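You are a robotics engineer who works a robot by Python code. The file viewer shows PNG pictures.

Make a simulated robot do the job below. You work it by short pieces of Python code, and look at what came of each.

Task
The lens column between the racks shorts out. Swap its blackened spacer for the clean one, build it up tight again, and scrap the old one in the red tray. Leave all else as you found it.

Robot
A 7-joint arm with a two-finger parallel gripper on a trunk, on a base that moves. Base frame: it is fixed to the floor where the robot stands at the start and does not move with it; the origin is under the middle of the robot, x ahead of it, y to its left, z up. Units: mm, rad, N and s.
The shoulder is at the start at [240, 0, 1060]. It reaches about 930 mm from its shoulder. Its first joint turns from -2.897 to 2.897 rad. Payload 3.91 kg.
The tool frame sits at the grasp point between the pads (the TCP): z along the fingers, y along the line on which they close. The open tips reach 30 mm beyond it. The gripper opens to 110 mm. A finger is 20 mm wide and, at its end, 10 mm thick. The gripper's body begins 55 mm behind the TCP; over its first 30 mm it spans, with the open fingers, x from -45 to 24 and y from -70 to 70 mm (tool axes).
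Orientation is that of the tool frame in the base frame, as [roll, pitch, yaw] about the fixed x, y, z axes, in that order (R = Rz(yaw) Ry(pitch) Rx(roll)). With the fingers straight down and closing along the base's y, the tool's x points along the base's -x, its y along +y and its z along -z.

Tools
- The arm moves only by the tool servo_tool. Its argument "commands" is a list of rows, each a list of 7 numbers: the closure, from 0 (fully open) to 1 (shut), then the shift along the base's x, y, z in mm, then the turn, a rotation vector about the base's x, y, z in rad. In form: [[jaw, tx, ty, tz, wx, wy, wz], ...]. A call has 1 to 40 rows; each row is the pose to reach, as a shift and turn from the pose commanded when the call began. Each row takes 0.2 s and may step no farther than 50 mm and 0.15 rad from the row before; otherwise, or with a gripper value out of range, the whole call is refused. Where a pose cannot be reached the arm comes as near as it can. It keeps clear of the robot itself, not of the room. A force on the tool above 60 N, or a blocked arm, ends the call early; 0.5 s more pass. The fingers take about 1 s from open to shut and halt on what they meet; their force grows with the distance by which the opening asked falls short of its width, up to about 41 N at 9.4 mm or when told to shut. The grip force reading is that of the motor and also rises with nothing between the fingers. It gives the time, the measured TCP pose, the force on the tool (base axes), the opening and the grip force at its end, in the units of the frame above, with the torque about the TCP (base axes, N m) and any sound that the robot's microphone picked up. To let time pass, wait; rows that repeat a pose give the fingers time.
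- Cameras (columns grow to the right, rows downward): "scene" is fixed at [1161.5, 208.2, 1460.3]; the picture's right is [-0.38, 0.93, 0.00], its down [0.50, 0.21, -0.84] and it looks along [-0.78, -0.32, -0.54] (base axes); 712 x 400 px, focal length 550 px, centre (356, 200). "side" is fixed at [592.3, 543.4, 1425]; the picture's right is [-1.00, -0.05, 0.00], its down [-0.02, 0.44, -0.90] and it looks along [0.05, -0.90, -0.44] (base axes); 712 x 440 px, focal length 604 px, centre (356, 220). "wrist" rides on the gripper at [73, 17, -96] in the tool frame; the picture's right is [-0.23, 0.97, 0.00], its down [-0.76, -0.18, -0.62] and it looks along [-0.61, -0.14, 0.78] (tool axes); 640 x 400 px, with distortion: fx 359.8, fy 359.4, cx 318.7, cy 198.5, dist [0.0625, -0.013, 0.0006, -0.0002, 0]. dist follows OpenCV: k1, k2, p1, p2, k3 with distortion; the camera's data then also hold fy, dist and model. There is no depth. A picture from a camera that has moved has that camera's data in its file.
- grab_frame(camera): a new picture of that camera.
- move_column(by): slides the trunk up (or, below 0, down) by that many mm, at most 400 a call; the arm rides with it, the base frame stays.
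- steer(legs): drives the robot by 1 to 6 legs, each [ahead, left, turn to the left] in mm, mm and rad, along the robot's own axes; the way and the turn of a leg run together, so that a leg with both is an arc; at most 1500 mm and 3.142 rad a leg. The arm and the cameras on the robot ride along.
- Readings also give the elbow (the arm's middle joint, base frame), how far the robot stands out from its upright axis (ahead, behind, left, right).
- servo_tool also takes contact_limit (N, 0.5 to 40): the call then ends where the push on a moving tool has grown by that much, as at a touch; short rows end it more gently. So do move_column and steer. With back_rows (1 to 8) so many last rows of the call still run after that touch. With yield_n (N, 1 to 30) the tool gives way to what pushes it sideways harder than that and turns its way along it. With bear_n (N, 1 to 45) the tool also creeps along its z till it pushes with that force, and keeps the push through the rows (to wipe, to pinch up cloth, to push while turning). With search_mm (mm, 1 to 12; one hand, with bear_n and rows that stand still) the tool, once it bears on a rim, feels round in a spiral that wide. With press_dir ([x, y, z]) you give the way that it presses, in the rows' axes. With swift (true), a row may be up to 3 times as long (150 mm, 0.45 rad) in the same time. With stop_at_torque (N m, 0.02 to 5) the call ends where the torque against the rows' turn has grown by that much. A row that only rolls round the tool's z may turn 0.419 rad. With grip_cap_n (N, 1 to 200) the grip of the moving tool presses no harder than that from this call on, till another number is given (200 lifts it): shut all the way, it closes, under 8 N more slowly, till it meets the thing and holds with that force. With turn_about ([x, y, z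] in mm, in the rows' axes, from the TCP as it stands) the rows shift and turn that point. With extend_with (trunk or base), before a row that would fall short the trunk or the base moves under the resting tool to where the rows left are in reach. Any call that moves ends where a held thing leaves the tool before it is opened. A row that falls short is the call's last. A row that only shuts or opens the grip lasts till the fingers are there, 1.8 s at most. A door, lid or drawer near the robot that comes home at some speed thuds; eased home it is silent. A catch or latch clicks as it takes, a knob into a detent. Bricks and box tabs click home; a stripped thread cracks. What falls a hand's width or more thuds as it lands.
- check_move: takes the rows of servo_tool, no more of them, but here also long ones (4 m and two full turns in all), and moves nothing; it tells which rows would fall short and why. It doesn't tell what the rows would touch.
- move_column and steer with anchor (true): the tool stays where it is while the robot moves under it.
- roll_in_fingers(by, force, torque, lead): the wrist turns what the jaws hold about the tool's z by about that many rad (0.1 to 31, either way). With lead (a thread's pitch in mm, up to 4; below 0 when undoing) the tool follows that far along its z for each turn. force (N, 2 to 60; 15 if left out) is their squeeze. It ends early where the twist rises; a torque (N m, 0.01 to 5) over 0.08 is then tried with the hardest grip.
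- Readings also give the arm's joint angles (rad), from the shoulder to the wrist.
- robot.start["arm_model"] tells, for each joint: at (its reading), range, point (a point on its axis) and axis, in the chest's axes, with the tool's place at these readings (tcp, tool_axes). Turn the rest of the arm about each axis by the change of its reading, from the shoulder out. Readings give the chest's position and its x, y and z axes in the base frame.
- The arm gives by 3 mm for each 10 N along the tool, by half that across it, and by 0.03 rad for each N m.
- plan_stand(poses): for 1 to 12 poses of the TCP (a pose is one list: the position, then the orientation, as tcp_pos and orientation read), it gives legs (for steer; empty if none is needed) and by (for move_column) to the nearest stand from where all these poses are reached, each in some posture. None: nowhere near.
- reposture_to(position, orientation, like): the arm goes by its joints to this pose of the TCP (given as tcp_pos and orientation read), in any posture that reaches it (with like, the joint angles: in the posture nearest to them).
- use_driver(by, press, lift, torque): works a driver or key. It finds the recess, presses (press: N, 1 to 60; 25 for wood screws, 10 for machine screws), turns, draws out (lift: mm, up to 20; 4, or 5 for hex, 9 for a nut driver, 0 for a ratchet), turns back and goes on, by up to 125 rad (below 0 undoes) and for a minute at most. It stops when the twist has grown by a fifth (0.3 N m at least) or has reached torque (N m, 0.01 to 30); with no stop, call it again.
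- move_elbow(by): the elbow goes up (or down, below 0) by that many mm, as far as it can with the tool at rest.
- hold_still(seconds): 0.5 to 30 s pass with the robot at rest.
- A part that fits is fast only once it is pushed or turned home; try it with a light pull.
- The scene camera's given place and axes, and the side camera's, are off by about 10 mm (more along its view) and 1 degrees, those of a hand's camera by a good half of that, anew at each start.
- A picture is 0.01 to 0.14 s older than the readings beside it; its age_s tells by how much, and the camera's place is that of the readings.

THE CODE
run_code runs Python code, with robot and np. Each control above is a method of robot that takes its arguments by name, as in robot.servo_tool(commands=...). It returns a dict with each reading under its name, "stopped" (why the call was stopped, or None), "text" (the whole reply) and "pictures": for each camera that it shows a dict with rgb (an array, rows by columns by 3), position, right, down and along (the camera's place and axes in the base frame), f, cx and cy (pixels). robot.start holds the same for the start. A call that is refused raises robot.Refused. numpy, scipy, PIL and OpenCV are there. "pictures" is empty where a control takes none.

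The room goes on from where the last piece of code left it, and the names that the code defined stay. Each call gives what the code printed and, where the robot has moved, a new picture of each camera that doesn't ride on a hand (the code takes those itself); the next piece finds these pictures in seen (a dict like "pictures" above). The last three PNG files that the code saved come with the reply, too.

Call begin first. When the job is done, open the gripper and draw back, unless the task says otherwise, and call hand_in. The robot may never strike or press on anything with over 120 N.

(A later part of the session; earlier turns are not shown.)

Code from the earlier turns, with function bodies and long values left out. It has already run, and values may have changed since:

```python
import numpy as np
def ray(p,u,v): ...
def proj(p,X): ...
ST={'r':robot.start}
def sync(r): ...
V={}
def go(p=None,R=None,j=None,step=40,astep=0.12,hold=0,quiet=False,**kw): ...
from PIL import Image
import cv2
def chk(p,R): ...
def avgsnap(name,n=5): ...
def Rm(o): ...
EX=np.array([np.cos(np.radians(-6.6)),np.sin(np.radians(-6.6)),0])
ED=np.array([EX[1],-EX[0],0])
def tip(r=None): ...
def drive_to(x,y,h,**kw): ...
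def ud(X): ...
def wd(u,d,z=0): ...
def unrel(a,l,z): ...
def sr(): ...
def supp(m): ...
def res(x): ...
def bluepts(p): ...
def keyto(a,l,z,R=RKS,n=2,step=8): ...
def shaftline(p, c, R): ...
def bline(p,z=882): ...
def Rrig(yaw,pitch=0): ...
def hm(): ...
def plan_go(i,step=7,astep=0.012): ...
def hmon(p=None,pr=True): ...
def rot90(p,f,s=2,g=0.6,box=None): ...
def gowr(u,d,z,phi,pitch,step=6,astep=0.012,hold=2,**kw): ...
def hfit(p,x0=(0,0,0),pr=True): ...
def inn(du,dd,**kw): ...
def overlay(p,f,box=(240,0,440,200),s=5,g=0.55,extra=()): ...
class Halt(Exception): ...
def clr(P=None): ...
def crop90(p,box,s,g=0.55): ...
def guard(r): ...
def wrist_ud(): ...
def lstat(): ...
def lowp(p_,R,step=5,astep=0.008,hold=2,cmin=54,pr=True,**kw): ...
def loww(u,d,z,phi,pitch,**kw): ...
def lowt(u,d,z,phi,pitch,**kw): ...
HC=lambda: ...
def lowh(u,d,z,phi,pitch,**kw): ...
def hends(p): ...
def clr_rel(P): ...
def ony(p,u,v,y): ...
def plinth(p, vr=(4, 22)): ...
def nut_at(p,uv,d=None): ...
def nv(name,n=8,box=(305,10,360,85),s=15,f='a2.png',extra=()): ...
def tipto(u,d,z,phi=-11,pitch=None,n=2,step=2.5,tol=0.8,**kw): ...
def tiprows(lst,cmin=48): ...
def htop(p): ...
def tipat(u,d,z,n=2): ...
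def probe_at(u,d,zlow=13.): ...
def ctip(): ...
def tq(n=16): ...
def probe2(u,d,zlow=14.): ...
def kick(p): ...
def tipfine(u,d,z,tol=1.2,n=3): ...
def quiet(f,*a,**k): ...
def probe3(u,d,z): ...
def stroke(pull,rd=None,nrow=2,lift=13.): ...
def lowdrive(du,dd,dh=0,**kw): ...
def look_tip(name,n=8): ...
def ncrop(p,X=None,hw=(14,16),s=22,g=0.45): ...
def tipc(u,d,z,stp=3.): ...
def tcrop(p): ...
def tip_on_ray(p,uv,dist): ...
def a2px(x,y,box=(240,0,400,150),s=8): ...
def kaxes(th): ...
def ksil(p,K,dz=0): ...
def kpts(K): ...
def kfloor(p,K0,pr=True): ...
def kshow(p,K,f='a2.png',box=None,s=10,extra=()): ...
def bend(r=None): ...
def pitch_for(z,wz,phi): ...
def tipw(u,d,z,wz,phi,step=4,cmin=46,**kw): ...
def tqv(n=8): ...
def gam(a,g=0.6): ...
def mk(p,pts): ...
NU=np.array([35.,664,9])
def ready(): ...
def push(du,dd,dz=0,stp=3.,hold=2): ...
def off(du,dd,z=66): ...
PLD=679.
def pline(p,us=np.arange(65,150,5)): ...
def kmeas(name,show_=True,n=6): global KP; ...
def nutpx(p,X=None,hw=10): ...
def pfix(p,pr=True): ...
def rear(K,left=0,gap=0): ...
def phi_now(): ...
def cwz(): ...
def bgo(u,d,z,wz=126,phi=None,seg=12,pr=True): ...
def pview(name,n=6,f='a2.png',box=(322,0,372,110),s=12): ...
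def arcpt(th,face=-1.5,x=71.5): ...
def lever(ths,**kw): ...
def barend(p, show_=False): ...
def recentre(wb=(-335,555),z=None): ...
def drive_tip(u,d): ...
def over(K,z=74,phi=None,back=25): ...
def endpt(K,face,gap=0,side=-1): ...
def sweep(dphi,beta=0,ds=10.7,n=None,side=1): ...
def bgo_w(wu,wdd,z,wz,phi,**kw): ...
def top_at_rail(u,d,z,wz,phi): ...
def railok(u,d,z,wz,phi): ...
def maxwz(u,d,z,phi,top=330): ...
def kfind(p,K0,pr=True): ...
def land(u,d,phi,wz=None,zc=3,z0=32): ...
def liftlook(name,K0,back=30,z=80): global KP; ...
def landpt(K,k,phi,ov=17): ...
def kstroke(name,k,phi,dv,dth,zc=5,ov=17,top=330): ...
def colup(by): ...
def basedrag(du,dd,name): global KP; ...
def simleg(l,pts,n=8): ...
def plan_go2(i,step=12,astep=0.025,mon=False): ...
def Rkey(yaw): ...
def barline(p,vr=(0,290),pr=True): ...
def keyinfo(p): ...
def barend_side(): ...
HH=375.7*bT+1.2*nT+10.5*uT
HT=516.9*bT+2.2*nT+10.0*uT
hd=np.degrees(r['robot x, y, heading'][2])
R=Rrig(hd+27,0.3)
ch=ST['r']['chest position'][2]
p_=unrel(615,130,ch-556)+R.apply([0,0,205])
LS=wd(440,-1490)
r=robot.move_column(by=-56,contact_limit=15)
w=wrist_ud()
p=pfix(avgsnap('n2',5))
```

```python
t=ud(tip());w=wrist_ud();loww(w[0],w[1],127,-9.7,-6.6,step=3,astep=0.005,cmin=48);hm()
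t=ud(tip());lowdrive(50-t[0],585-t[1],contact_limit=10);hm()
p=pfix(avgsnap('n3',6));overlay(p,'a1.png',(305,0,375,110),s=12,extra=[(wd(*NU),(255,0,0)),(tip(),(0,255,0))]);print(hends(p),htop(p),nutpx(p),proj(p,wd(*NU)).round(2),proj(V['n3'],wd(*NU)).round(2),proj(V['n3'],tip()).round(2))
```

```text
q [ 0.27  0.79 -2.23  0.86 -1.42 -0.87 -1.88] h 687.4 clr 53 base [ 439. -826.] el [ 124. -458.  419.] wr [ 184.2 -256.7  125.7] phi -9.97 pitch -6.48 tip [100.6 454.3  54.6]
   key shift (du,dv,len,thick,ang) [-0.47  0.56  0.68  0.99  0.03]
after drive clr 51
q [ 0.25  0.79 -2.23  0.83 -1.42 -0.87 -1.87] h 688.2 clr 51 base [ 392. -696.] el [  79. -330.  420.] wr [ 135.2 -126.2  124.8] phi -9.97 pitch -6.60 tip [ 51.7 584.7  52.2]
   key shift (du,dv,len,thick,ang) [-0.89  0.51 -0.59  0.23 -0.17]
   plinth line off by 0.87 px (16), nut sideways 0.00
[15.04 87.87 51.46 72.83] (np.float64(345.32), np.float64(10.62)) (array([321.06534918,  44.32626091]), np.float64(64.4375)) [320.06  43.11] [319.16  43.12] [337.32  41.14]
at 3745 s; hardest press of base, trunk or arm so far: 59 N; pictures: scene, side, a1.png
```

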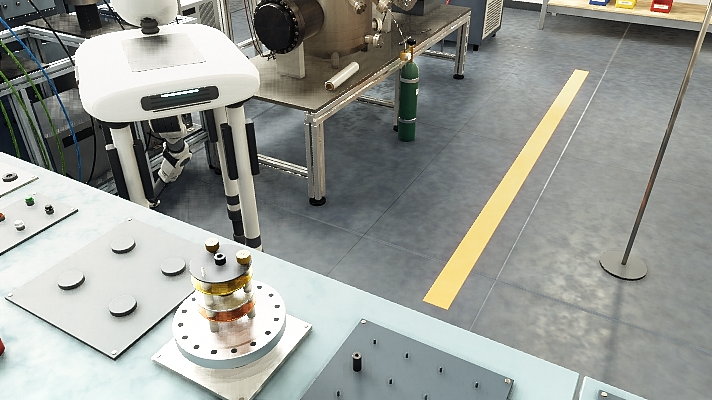

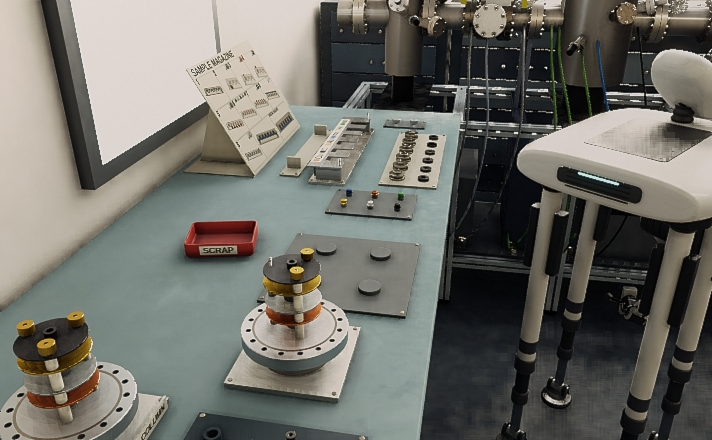

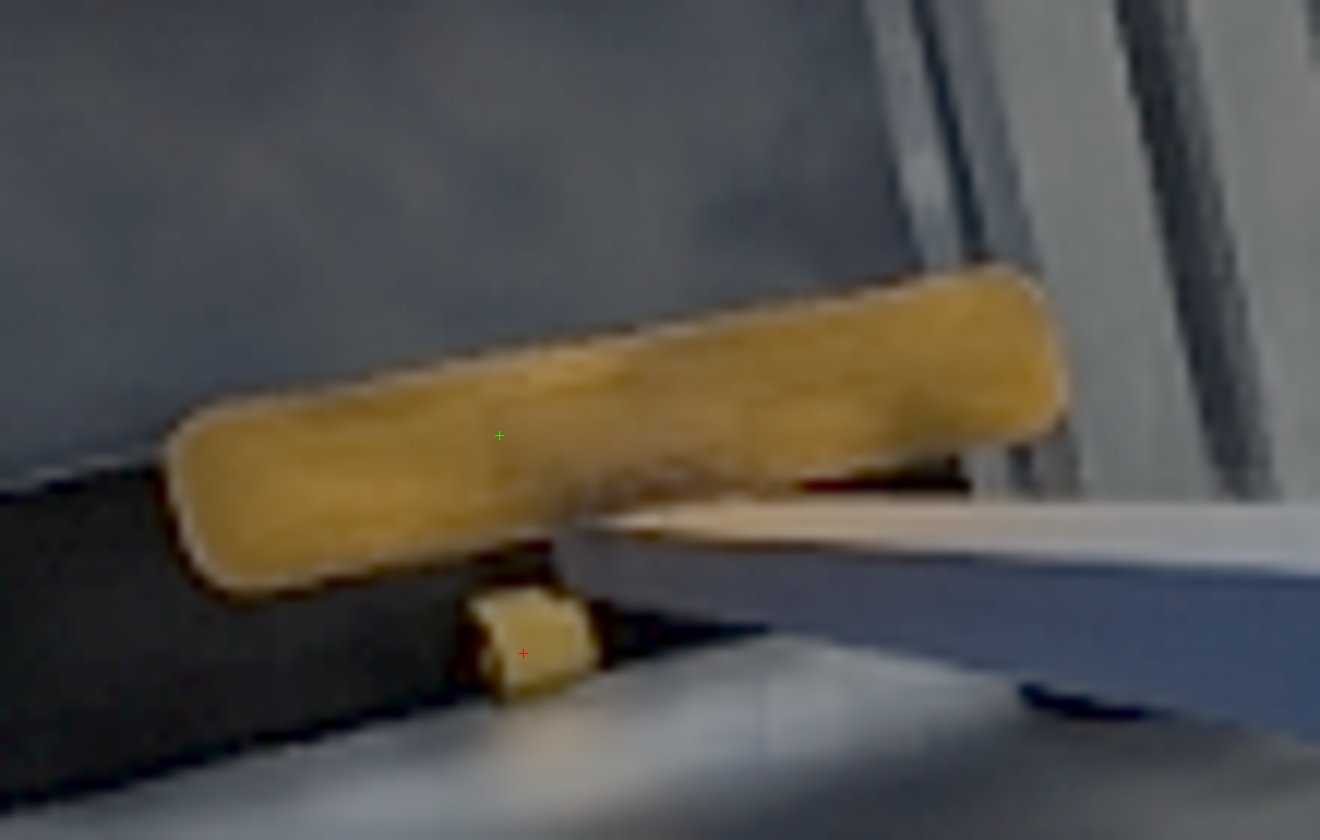

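```python
ND=671.
def bpd(p,uv,d):
    o,dr=ray(p,*uv);return ud(o+dr*(d-ud(o)[1])/(dr@ED))
def shaft_at(p,d):
    R=Rm(p['ori']);a=ud(p['tcp']+R.apply(HH));b=ud(p['tcp']+R.apply(HT));return a+(b-a)*(d-a[1])/(b[1]-a[1])
def nshow(p,f='a1.png',box=(312,22,352,72),s=24,ex=()):
    overlay(p,f,box,s=s,g=0.5,extra=[(p['tcp']+Rm(p['ori']).apply(HT),(0,255,0)),*ex])
t=ud(tip());quiet(tipc,t[0],t[1],40);t=ud(tip());lowdrive(39-t[0],655-t[1],contact_limit=10);hm()
p=avgsnap('n4',8);nshow(p,ex=[(wd(33.3,ND,9),(255,0,0))]);c,A=nutpx(p,(33.3,ND,9),hw=7);print(c,A,hends(p),htop(p));print('nut',bpd(p,c+[-0.15,-1.1],ND).round(1),'shaft',shaft_at(p,ND).round(1))
```

```text
after drive clr 53
q [ 0.24  0.79 -2.22  0.83 -1.42 -0.85 -1.87] h 688.3 clr 53 base [ 378. -625.] el [  67. -254.  420.] wr [122.5 -51.8 125.2] phi -9.46 pitch -7.72 tip [ 45.6 658.3  38.4]
   key shift (du,dv,len,thick,ang) [-0.26  1.41  0.22  0.17  0.07]
[320.68720096  52.62045455] 65.3125 [14.92 87.85 51.38 72.93] (np.float64(345.55), np.float64(10.27))
nut [ 34.4 671.    3.1] shaft [ 43.5 671.   36.7]
at 3750 s; hardest press of base, trunk or arm so far: 59 N; pictures: scene, side, a1.png
```

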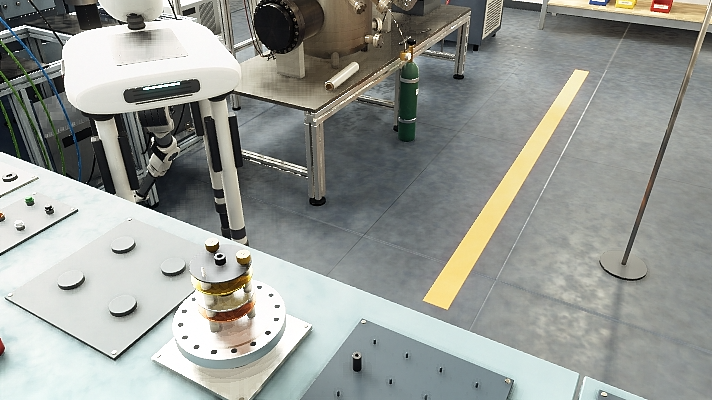

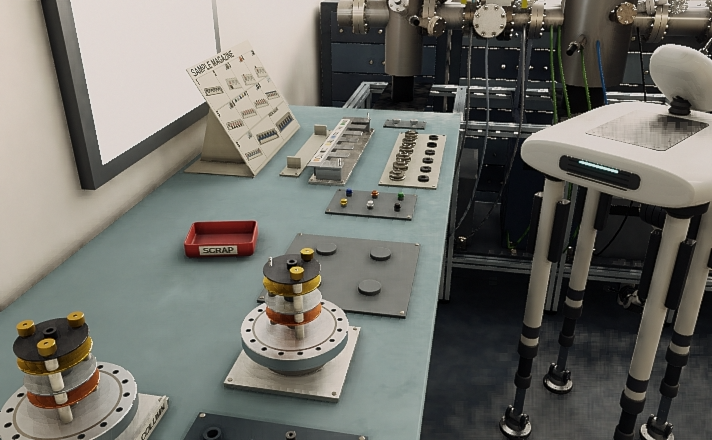

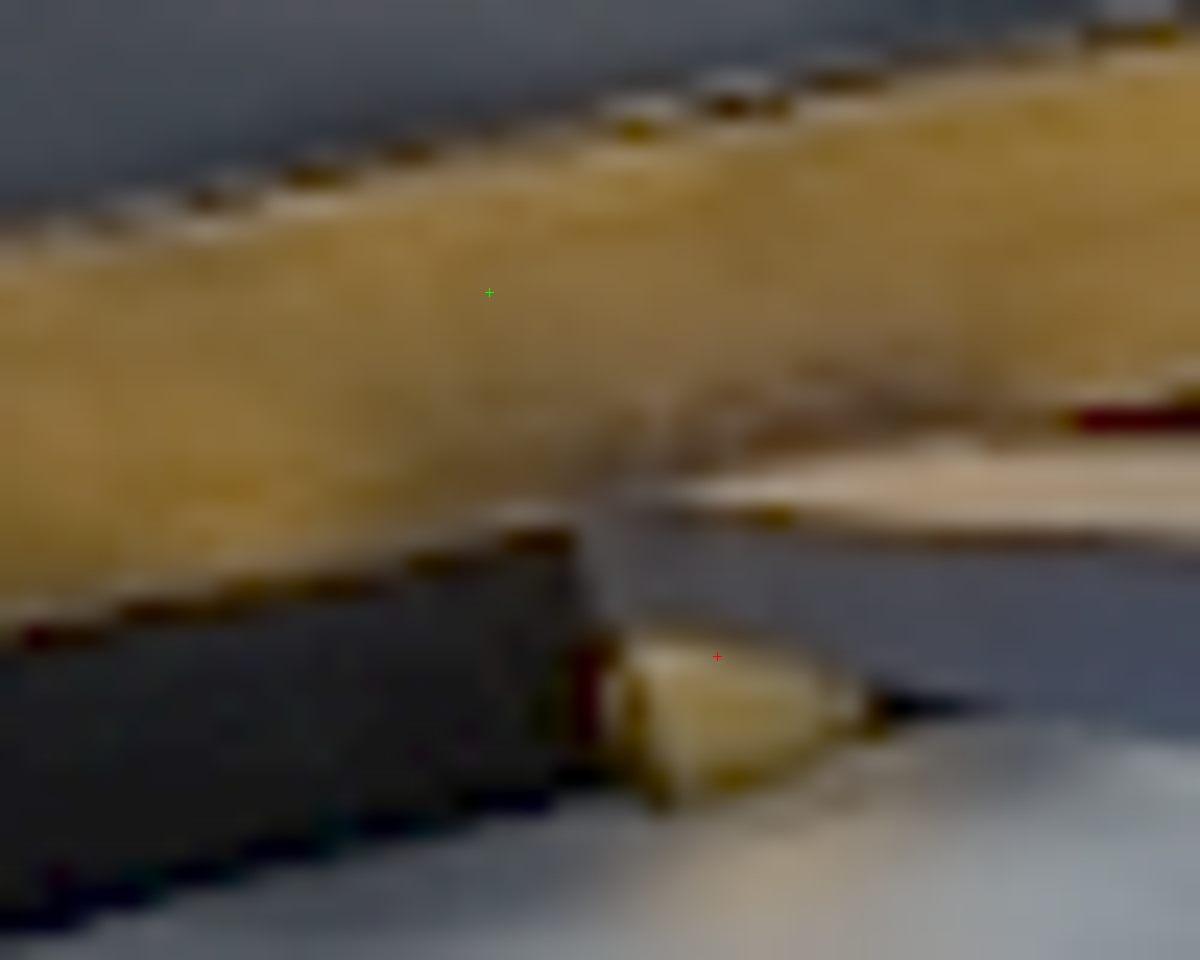

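```python
def nutlines(N):
    a=np.radians(N[2]);ax=np.cos(a)*EX-np.sin(a)*ED;fw=np.sin(a)*EX+np.cos(a)*ED;c=wd(N[0],N[1],9);t=np.linspace(0,2*np.pi,40)[:,None]
    return [c+o*ax+r_*(np.cos(t)*fw+np.sin(t)*np.array([0,0,1.])) for o,r_ in[(5,9),(-5,9),(-9,6)]]
def nshow(p,N,f='a1.png',box=(312,22,352,72),s=24,g=0.5,shaft=True):
    a=(255*(p['rgb'][box[1]:box[3],box[0]:box[2]].astype(float)/255)**g).astype(np.uint8);a=np.array(Image.fromarray(a).resize((a.shape[1]*s,a.shape[0]*s),Image.BICUBIC));px=lambda X:np.array([(proj(p,x)-box[:2]+.5)*s for x in X]).astype(np.int32)
    for L_ in nutlines(N): cv2.polylines(a,[px(L_)],False,(255,0,0),1)
    R=Rm(p['ori'])
    if shaft: cv2.polylines(a,[px([p['tcp']+R.apply(HH),p['tcp']+R.apply(HT)])],False,(0,255,0),1)
    cv2.polylines(a,[px([wd(u,PLD,0) for u in(-10,30,70,110)])],False,(0,255,255),1)
    Image.fromarray(np.rot90(a).copy()).save(f)
NP=np.array([33.5,671,-7.])
nshow(V['n3'],NP,'a2.png')
quiet(tipc,*(ctip()+[-8.5,8,-4]));quiet(tipfine,34.5,672,34,1.2,3);lstat()
p=avgsnap('n5',8);nshow(p,NP);print(hends(p),htop(p),shaft_at(p,671).round(1))
```

```text
q [ 0.18  0.8  -2.21  0.74 -1.43 -0.83 -1.78] h 688.3 clr 55 base [ 378. -625.] el [  76. -243.  422.] wr [108.8 -37.9 126.1] phi -9.35 pitch -8.25 tip [ 33.4 671.5  33.1]
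[15.16 87.6  51.38 72.44] (np.float64(345.67), np.float64(10.04)) [ 33.4 671.   33.1]
at 3754 s; hardest press of base, trunk or arm so far: 59 N; pictures: scene, side, a2.png, a1.png
```

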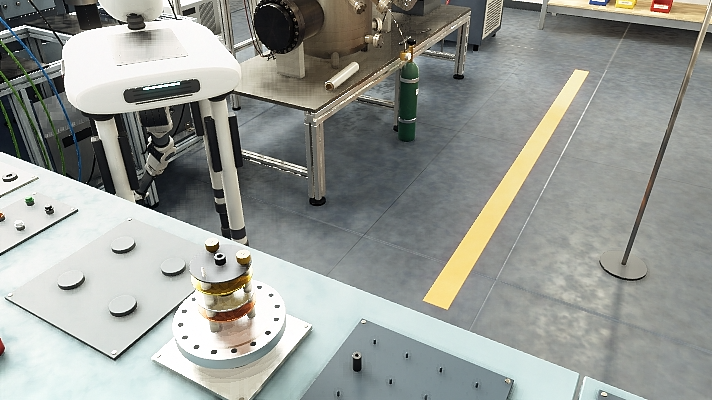

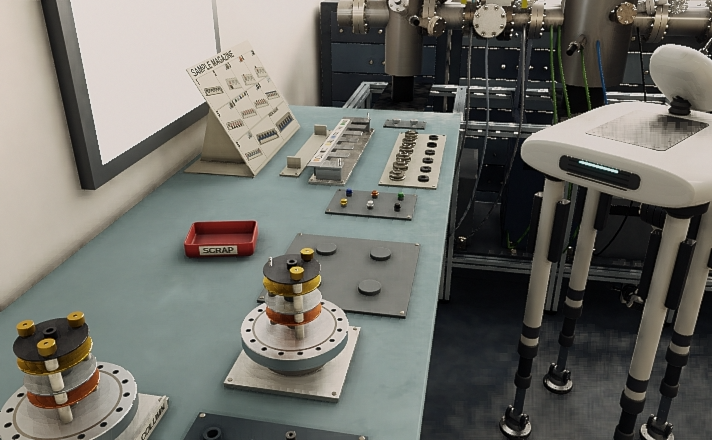

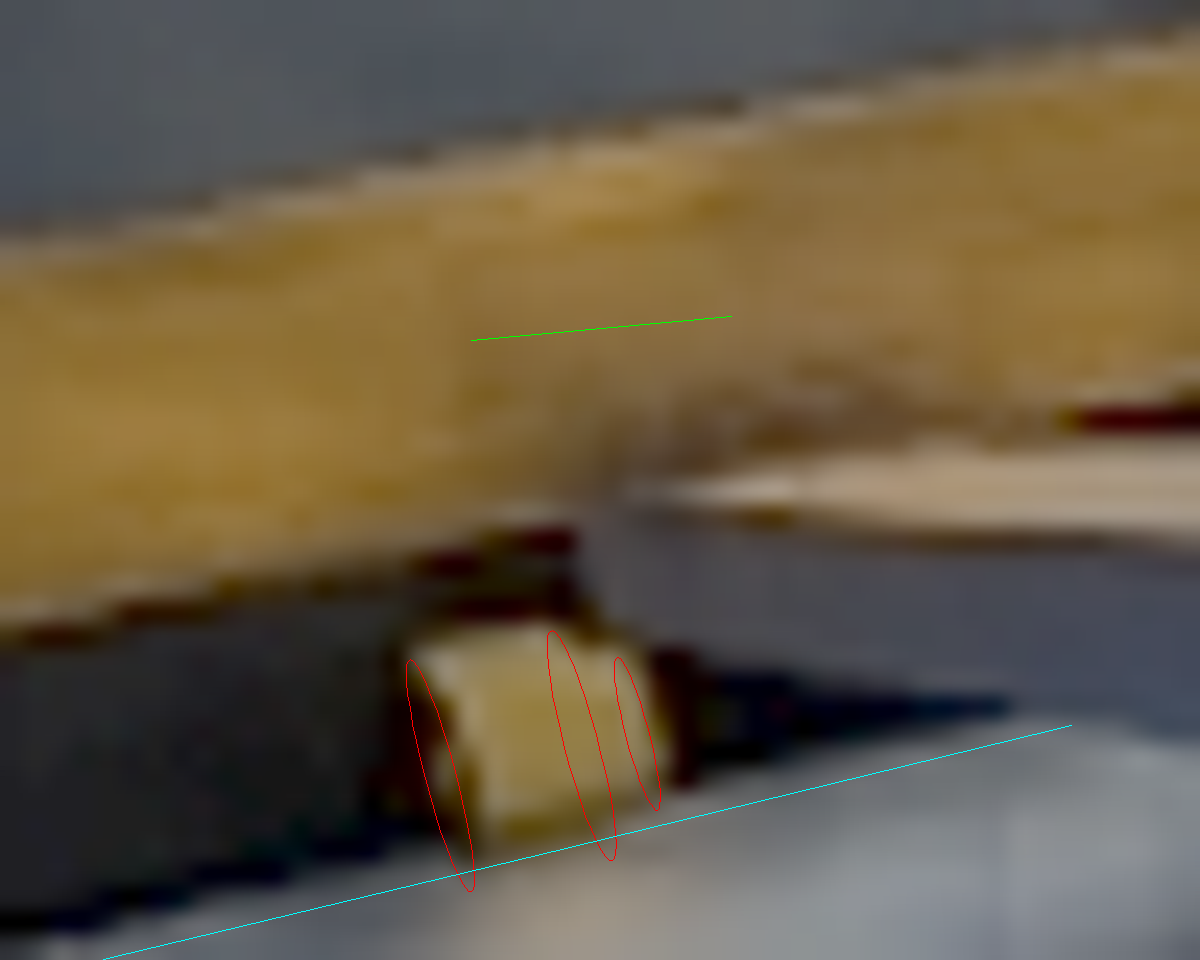

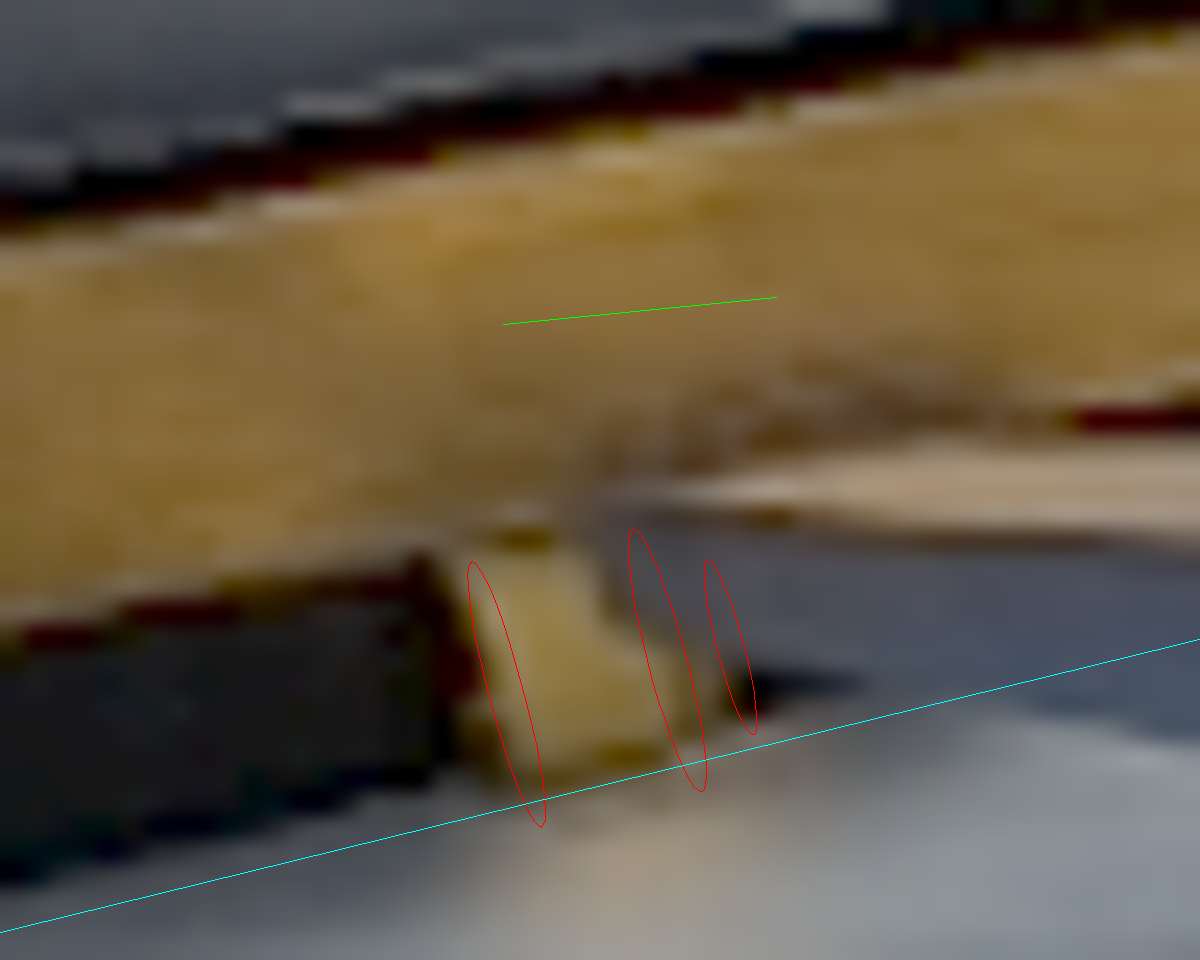

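```python
t=quiet(tipfine,33.0,679,29,1.0,3);print(t.round(1),wrist_ud().round(1))
p=avgsnap('n6',8);nshow(p,NP,'a2.png');print(hends(p),htop(p),shaft_at(p,671).round(1))
quiet(tiprows,[(0,0,-3),(0,0,-6),(0,0,-9),(0,0,-12),(0,0,-12),(0,0,-12)],cmin=45);lstat()
p=avgsnap('n7',8);nshow(p,NP);print(hends(p),htop(p),shaft_at(p,671).round(1))
```

```text
[ 33.7 679.7  29.1] [109.9 -29.1 126.3]
[15.26 87.7  51.48 72.44] (np.float64(345.62), np.float64(10.01)) [ 35.1 671.   30.5]
q [ 0.13  0.79 -2.19  0.67 -1.43 -0.8  -1.74] h 688.3 clr 54 base [ 378. -625.] el [  88. -236.  421.] wr [110.5 -28.8 125.9] phi -9.52 pitch -9.37 tip [ 33.3 678.4  18.7]
[14.9  87.44 51.17 72.54] (np.float64(345.61), np.float64(10.4)) [ 34.5 671.   20. ]
at 3757 s; hardest press of base, trunk or arm so far: 59 N; pictures: scene, side, a2.png, a1.png
```

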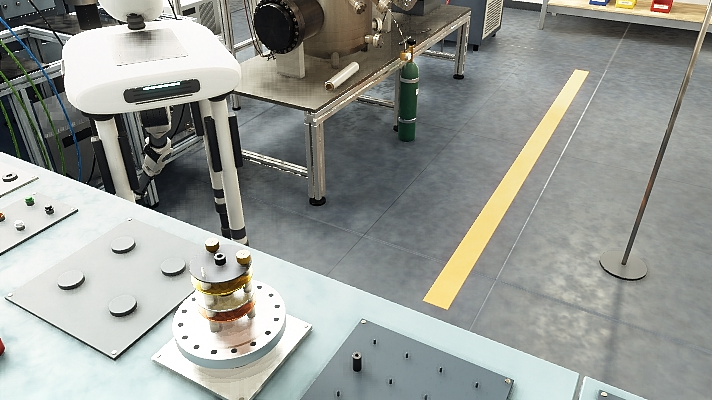

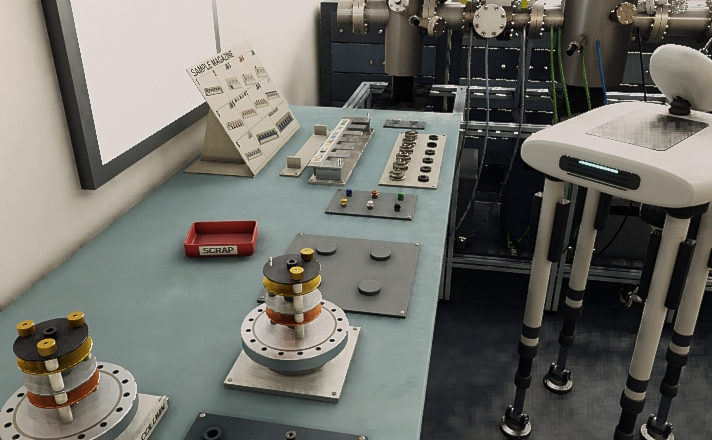

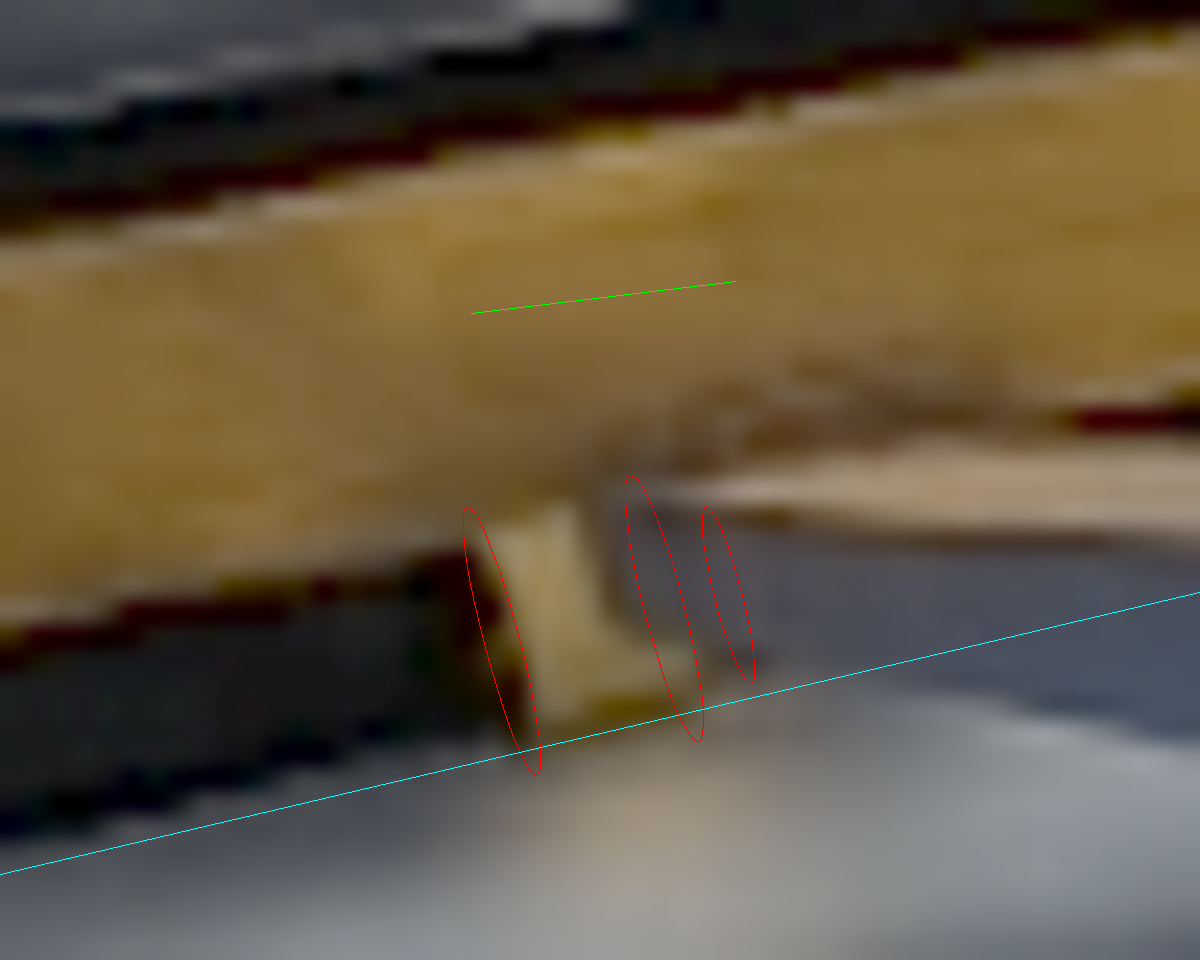

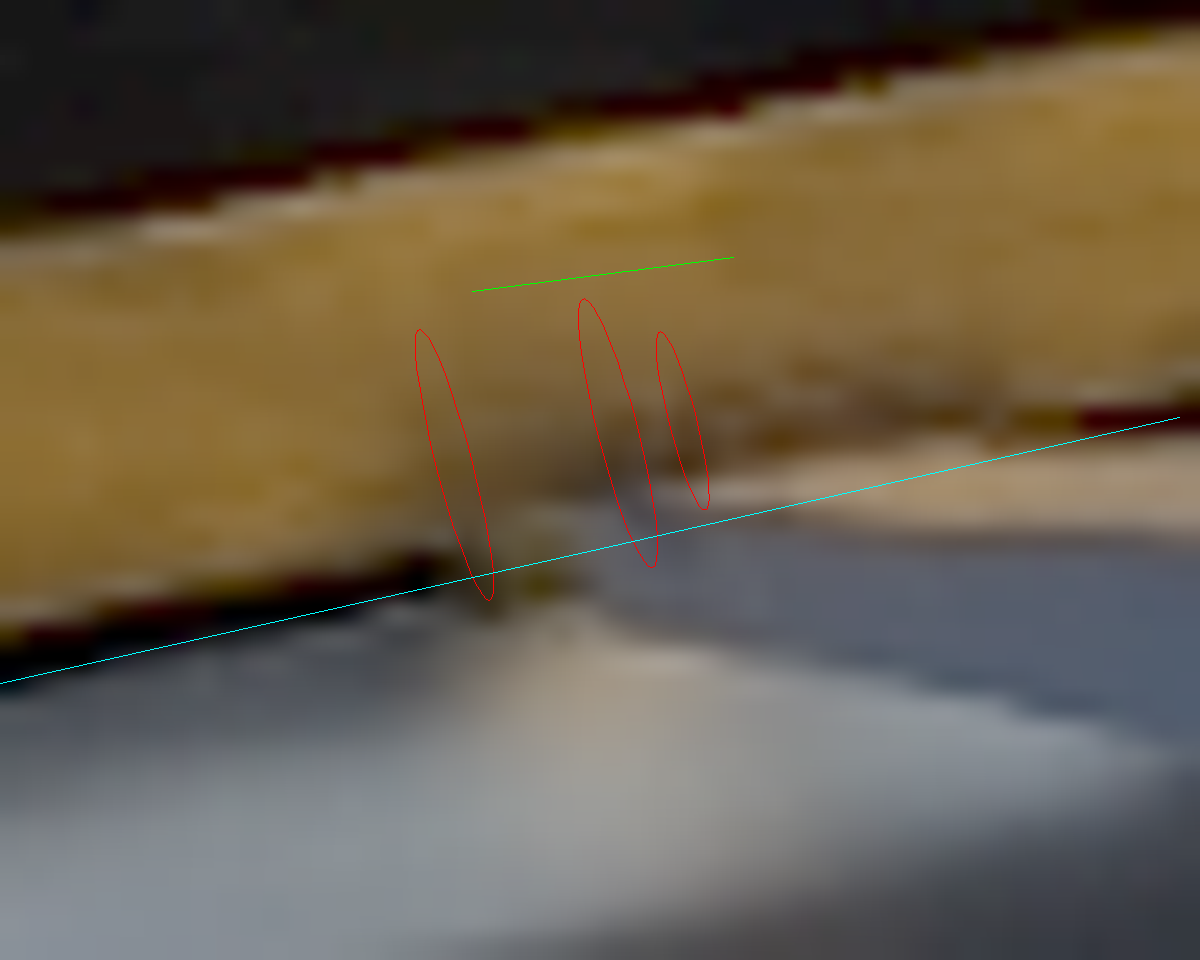

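```python
quiet(tiprows,[(0,0,-2.5),(0,0,-5),(0,0,-7),(0,0,-7),(0,0,-7)],cmin=45);lstat()
p=avgsnap('n8',8);nshow(p,NP);print(hends(p),htop(p),shaft_at(p,671).round(1),hmon(p),hmon(V['n7']),hmon(V['n6']))
```

```text
q [ 0.12  0.79 -2.19  0.67 -1.42 -0.79 -1.74] h 688.3 clr 54 base [ 378. -625.] el [  89. -235.  421.] wr [111.  -27.2 125.3] phi -9.51 pitch -10.06 tip [ 34.2 678.7   9.6]
handle u 339.57 v 50.67 len 74.06 thick 14.17 ang 79.60
handle u 338.99 v 50.63 len 73.17 thick 14.75 ang 79.59
handle u 338.43 v 51.19 len 71.88 thick 17.09 ang 79.03
[15.14 87.58 51.36 72.44] (np.float64(346.27), np.float64(9.95)) [ 35.4 671.   11. ] [339.57184466  50.67281553  74.05697682  14.16707928  79.59677872] [338.98878505  50.63084112  73.17290279  14.75125793  79.58881395] [338.42592593  51.18606702  71.88320447  17.09420916  79.03137778]
at 3758 s; hardest press of base, trunk or arm so far: 59 N; pictures: scene, side, a1.png
```

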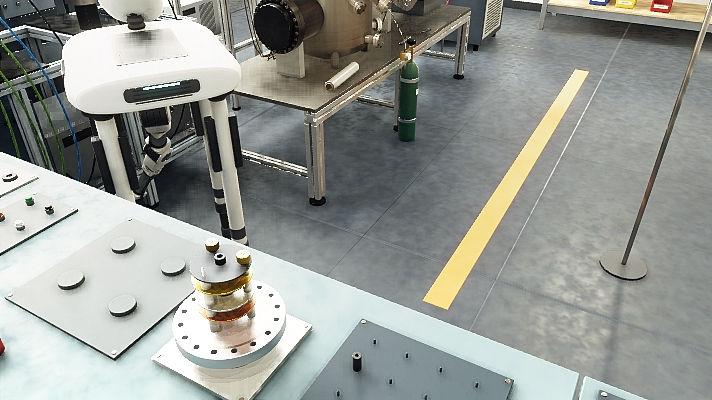

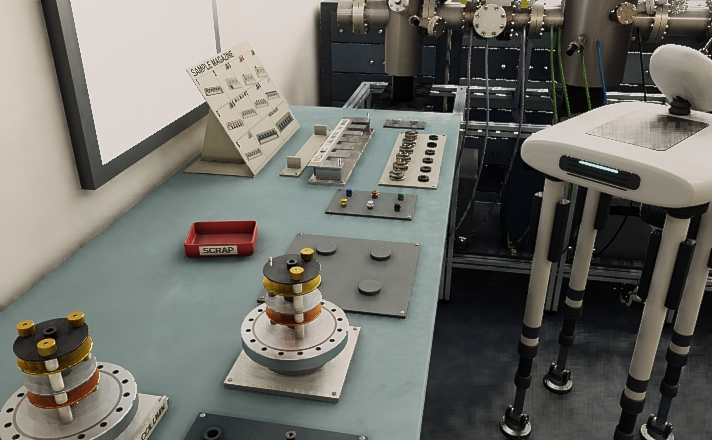

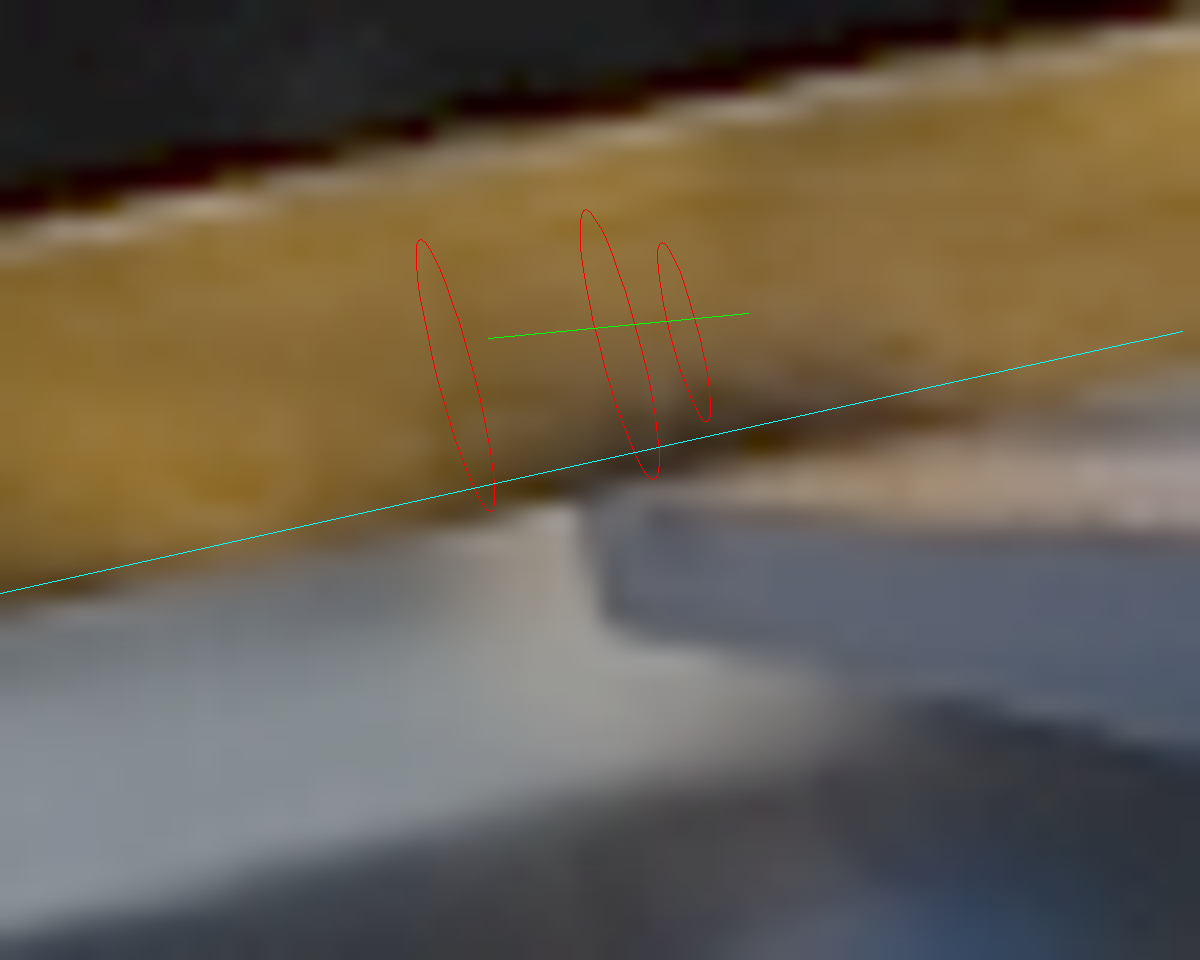

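```python
RD=np.array([np.sin(np.radians(7)),-np.cos(np.radians(7))])
def pull(prof):
    L_=[(*(RD*a),z) for a,z in prof];L_+=[L_[-1]]*3;quiet(tiprows,L_,cmin=45);print('tip',ud(tip()).round(1),'clr %.0f'%clr())
pull([(4,0),(8.5,1.5),(12.5,6),(16,13),(18,20),(19,25)])
p=avgsnap('n9',8);nshow(p,NP);print(hends(p),htop(p))
```

```text
tip [ 34.8 658.8  32.2] clr 54
[15.34 87.87 51.61 72.54] (np.float64(345.61), np.float64(10.16))
at 3760 s; hardest press of base, trunk or arm so far: 59 N; pictures: scene, side, a1.png
```

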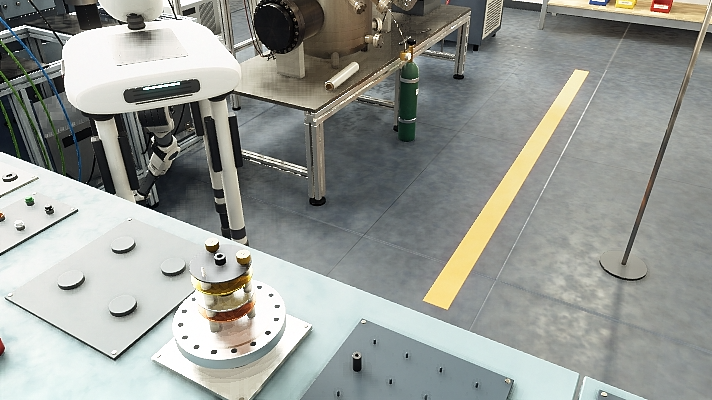

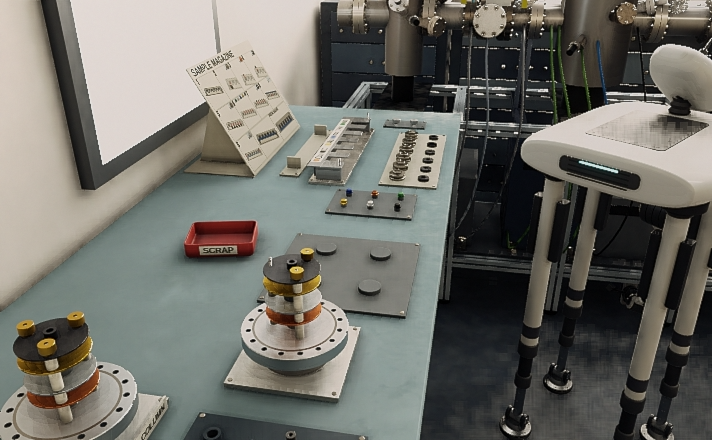

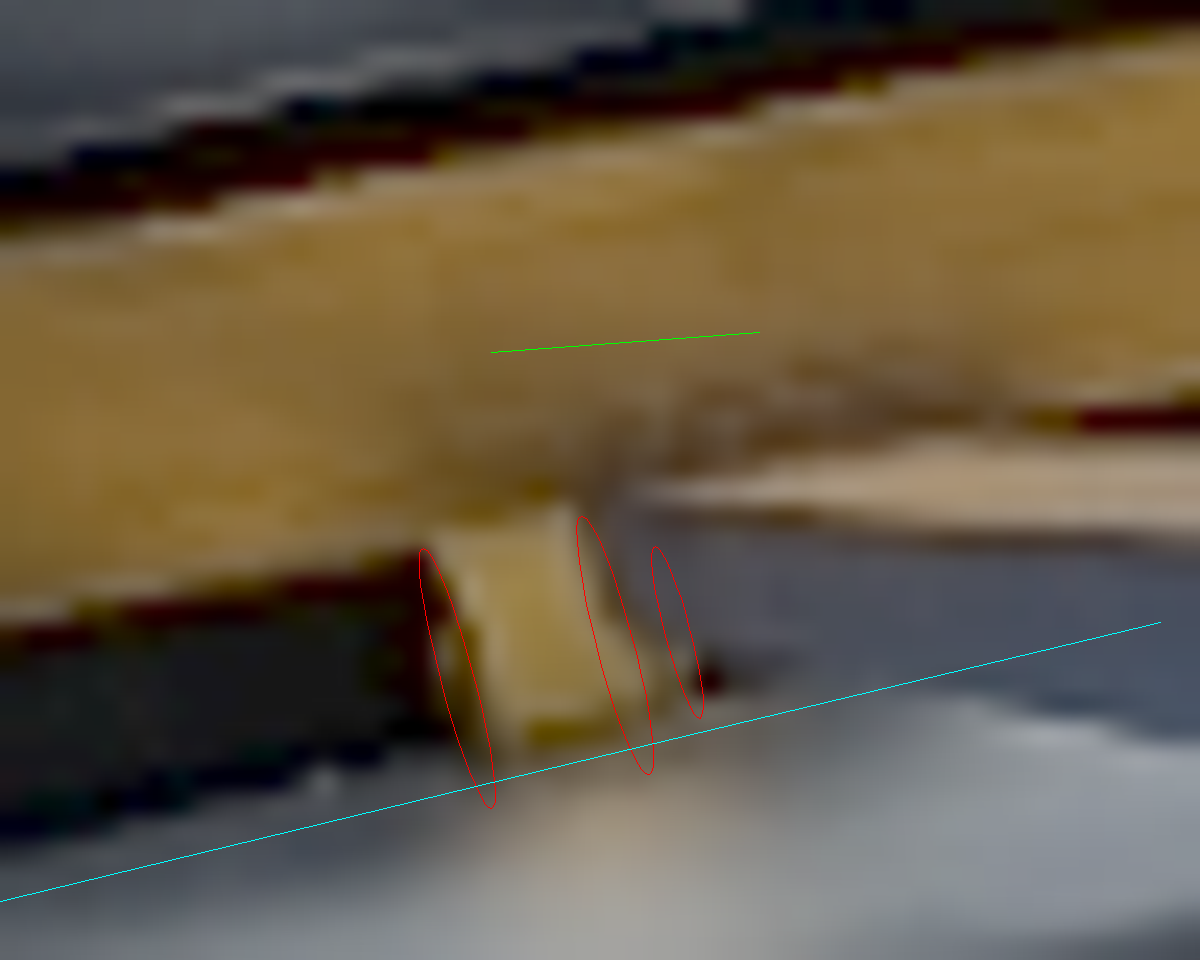

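```python
def landnut(u,d,zr=11,N=None,nm='l'):
    t=quiet(tipfine,u,d,31,1.0,3);pa=avgsnap(nm+'a',5)
    if N is not None: nshow(pa,N,'a2.png')
    dz=zr-t[2];quiet(tiprows,[(0,0,dz*s) for s in(.2,.4,.6,.8,1,1,1)],cmin=45);pb=avgsnap(nm+'b',5)
    print('above',t.round(1),htop(pa)[0],hends(pa),'down',ud(tip()).round(1),htop(pb)[0],hends(pb),'wrist',wrist_ud().round(0),'clr %.0f'%clr());return htop(pb)[0]-htop(pa)[0]
NP=np.array([34.5,665,-7.])
dh=landnut(32.6,679,11,NP,'n10')
if dh>0.3:
    pull([(4.5,0),(9.5,0),(14.5,0),(19,1.5),(23,6),(26.5,13),(28.5,21),(29.5,28)])
    p=avgsnap('n11',8);nshow(p,[36,653,-7]);print(hends(p),htop(p))
```

```text
above [ 31.2 678.   32. ] 345.74 [15.26 87.89 51.57 72.63] down [ 30.4 677.3  10.5] 346.35 [14.89 87.72 51.31 72.83] wrist [109. -29. 125.] clr 54
tip [ 35.3 647.6  35.1] clr 54
[15.06 87.99 51.53 72.93] (np.float64(345.49), np.float64(10.3))
at 3768 s; hardest press of base, trunk or arm so far: 59 N; pictures: scene, side, a2.png, a1.png
```

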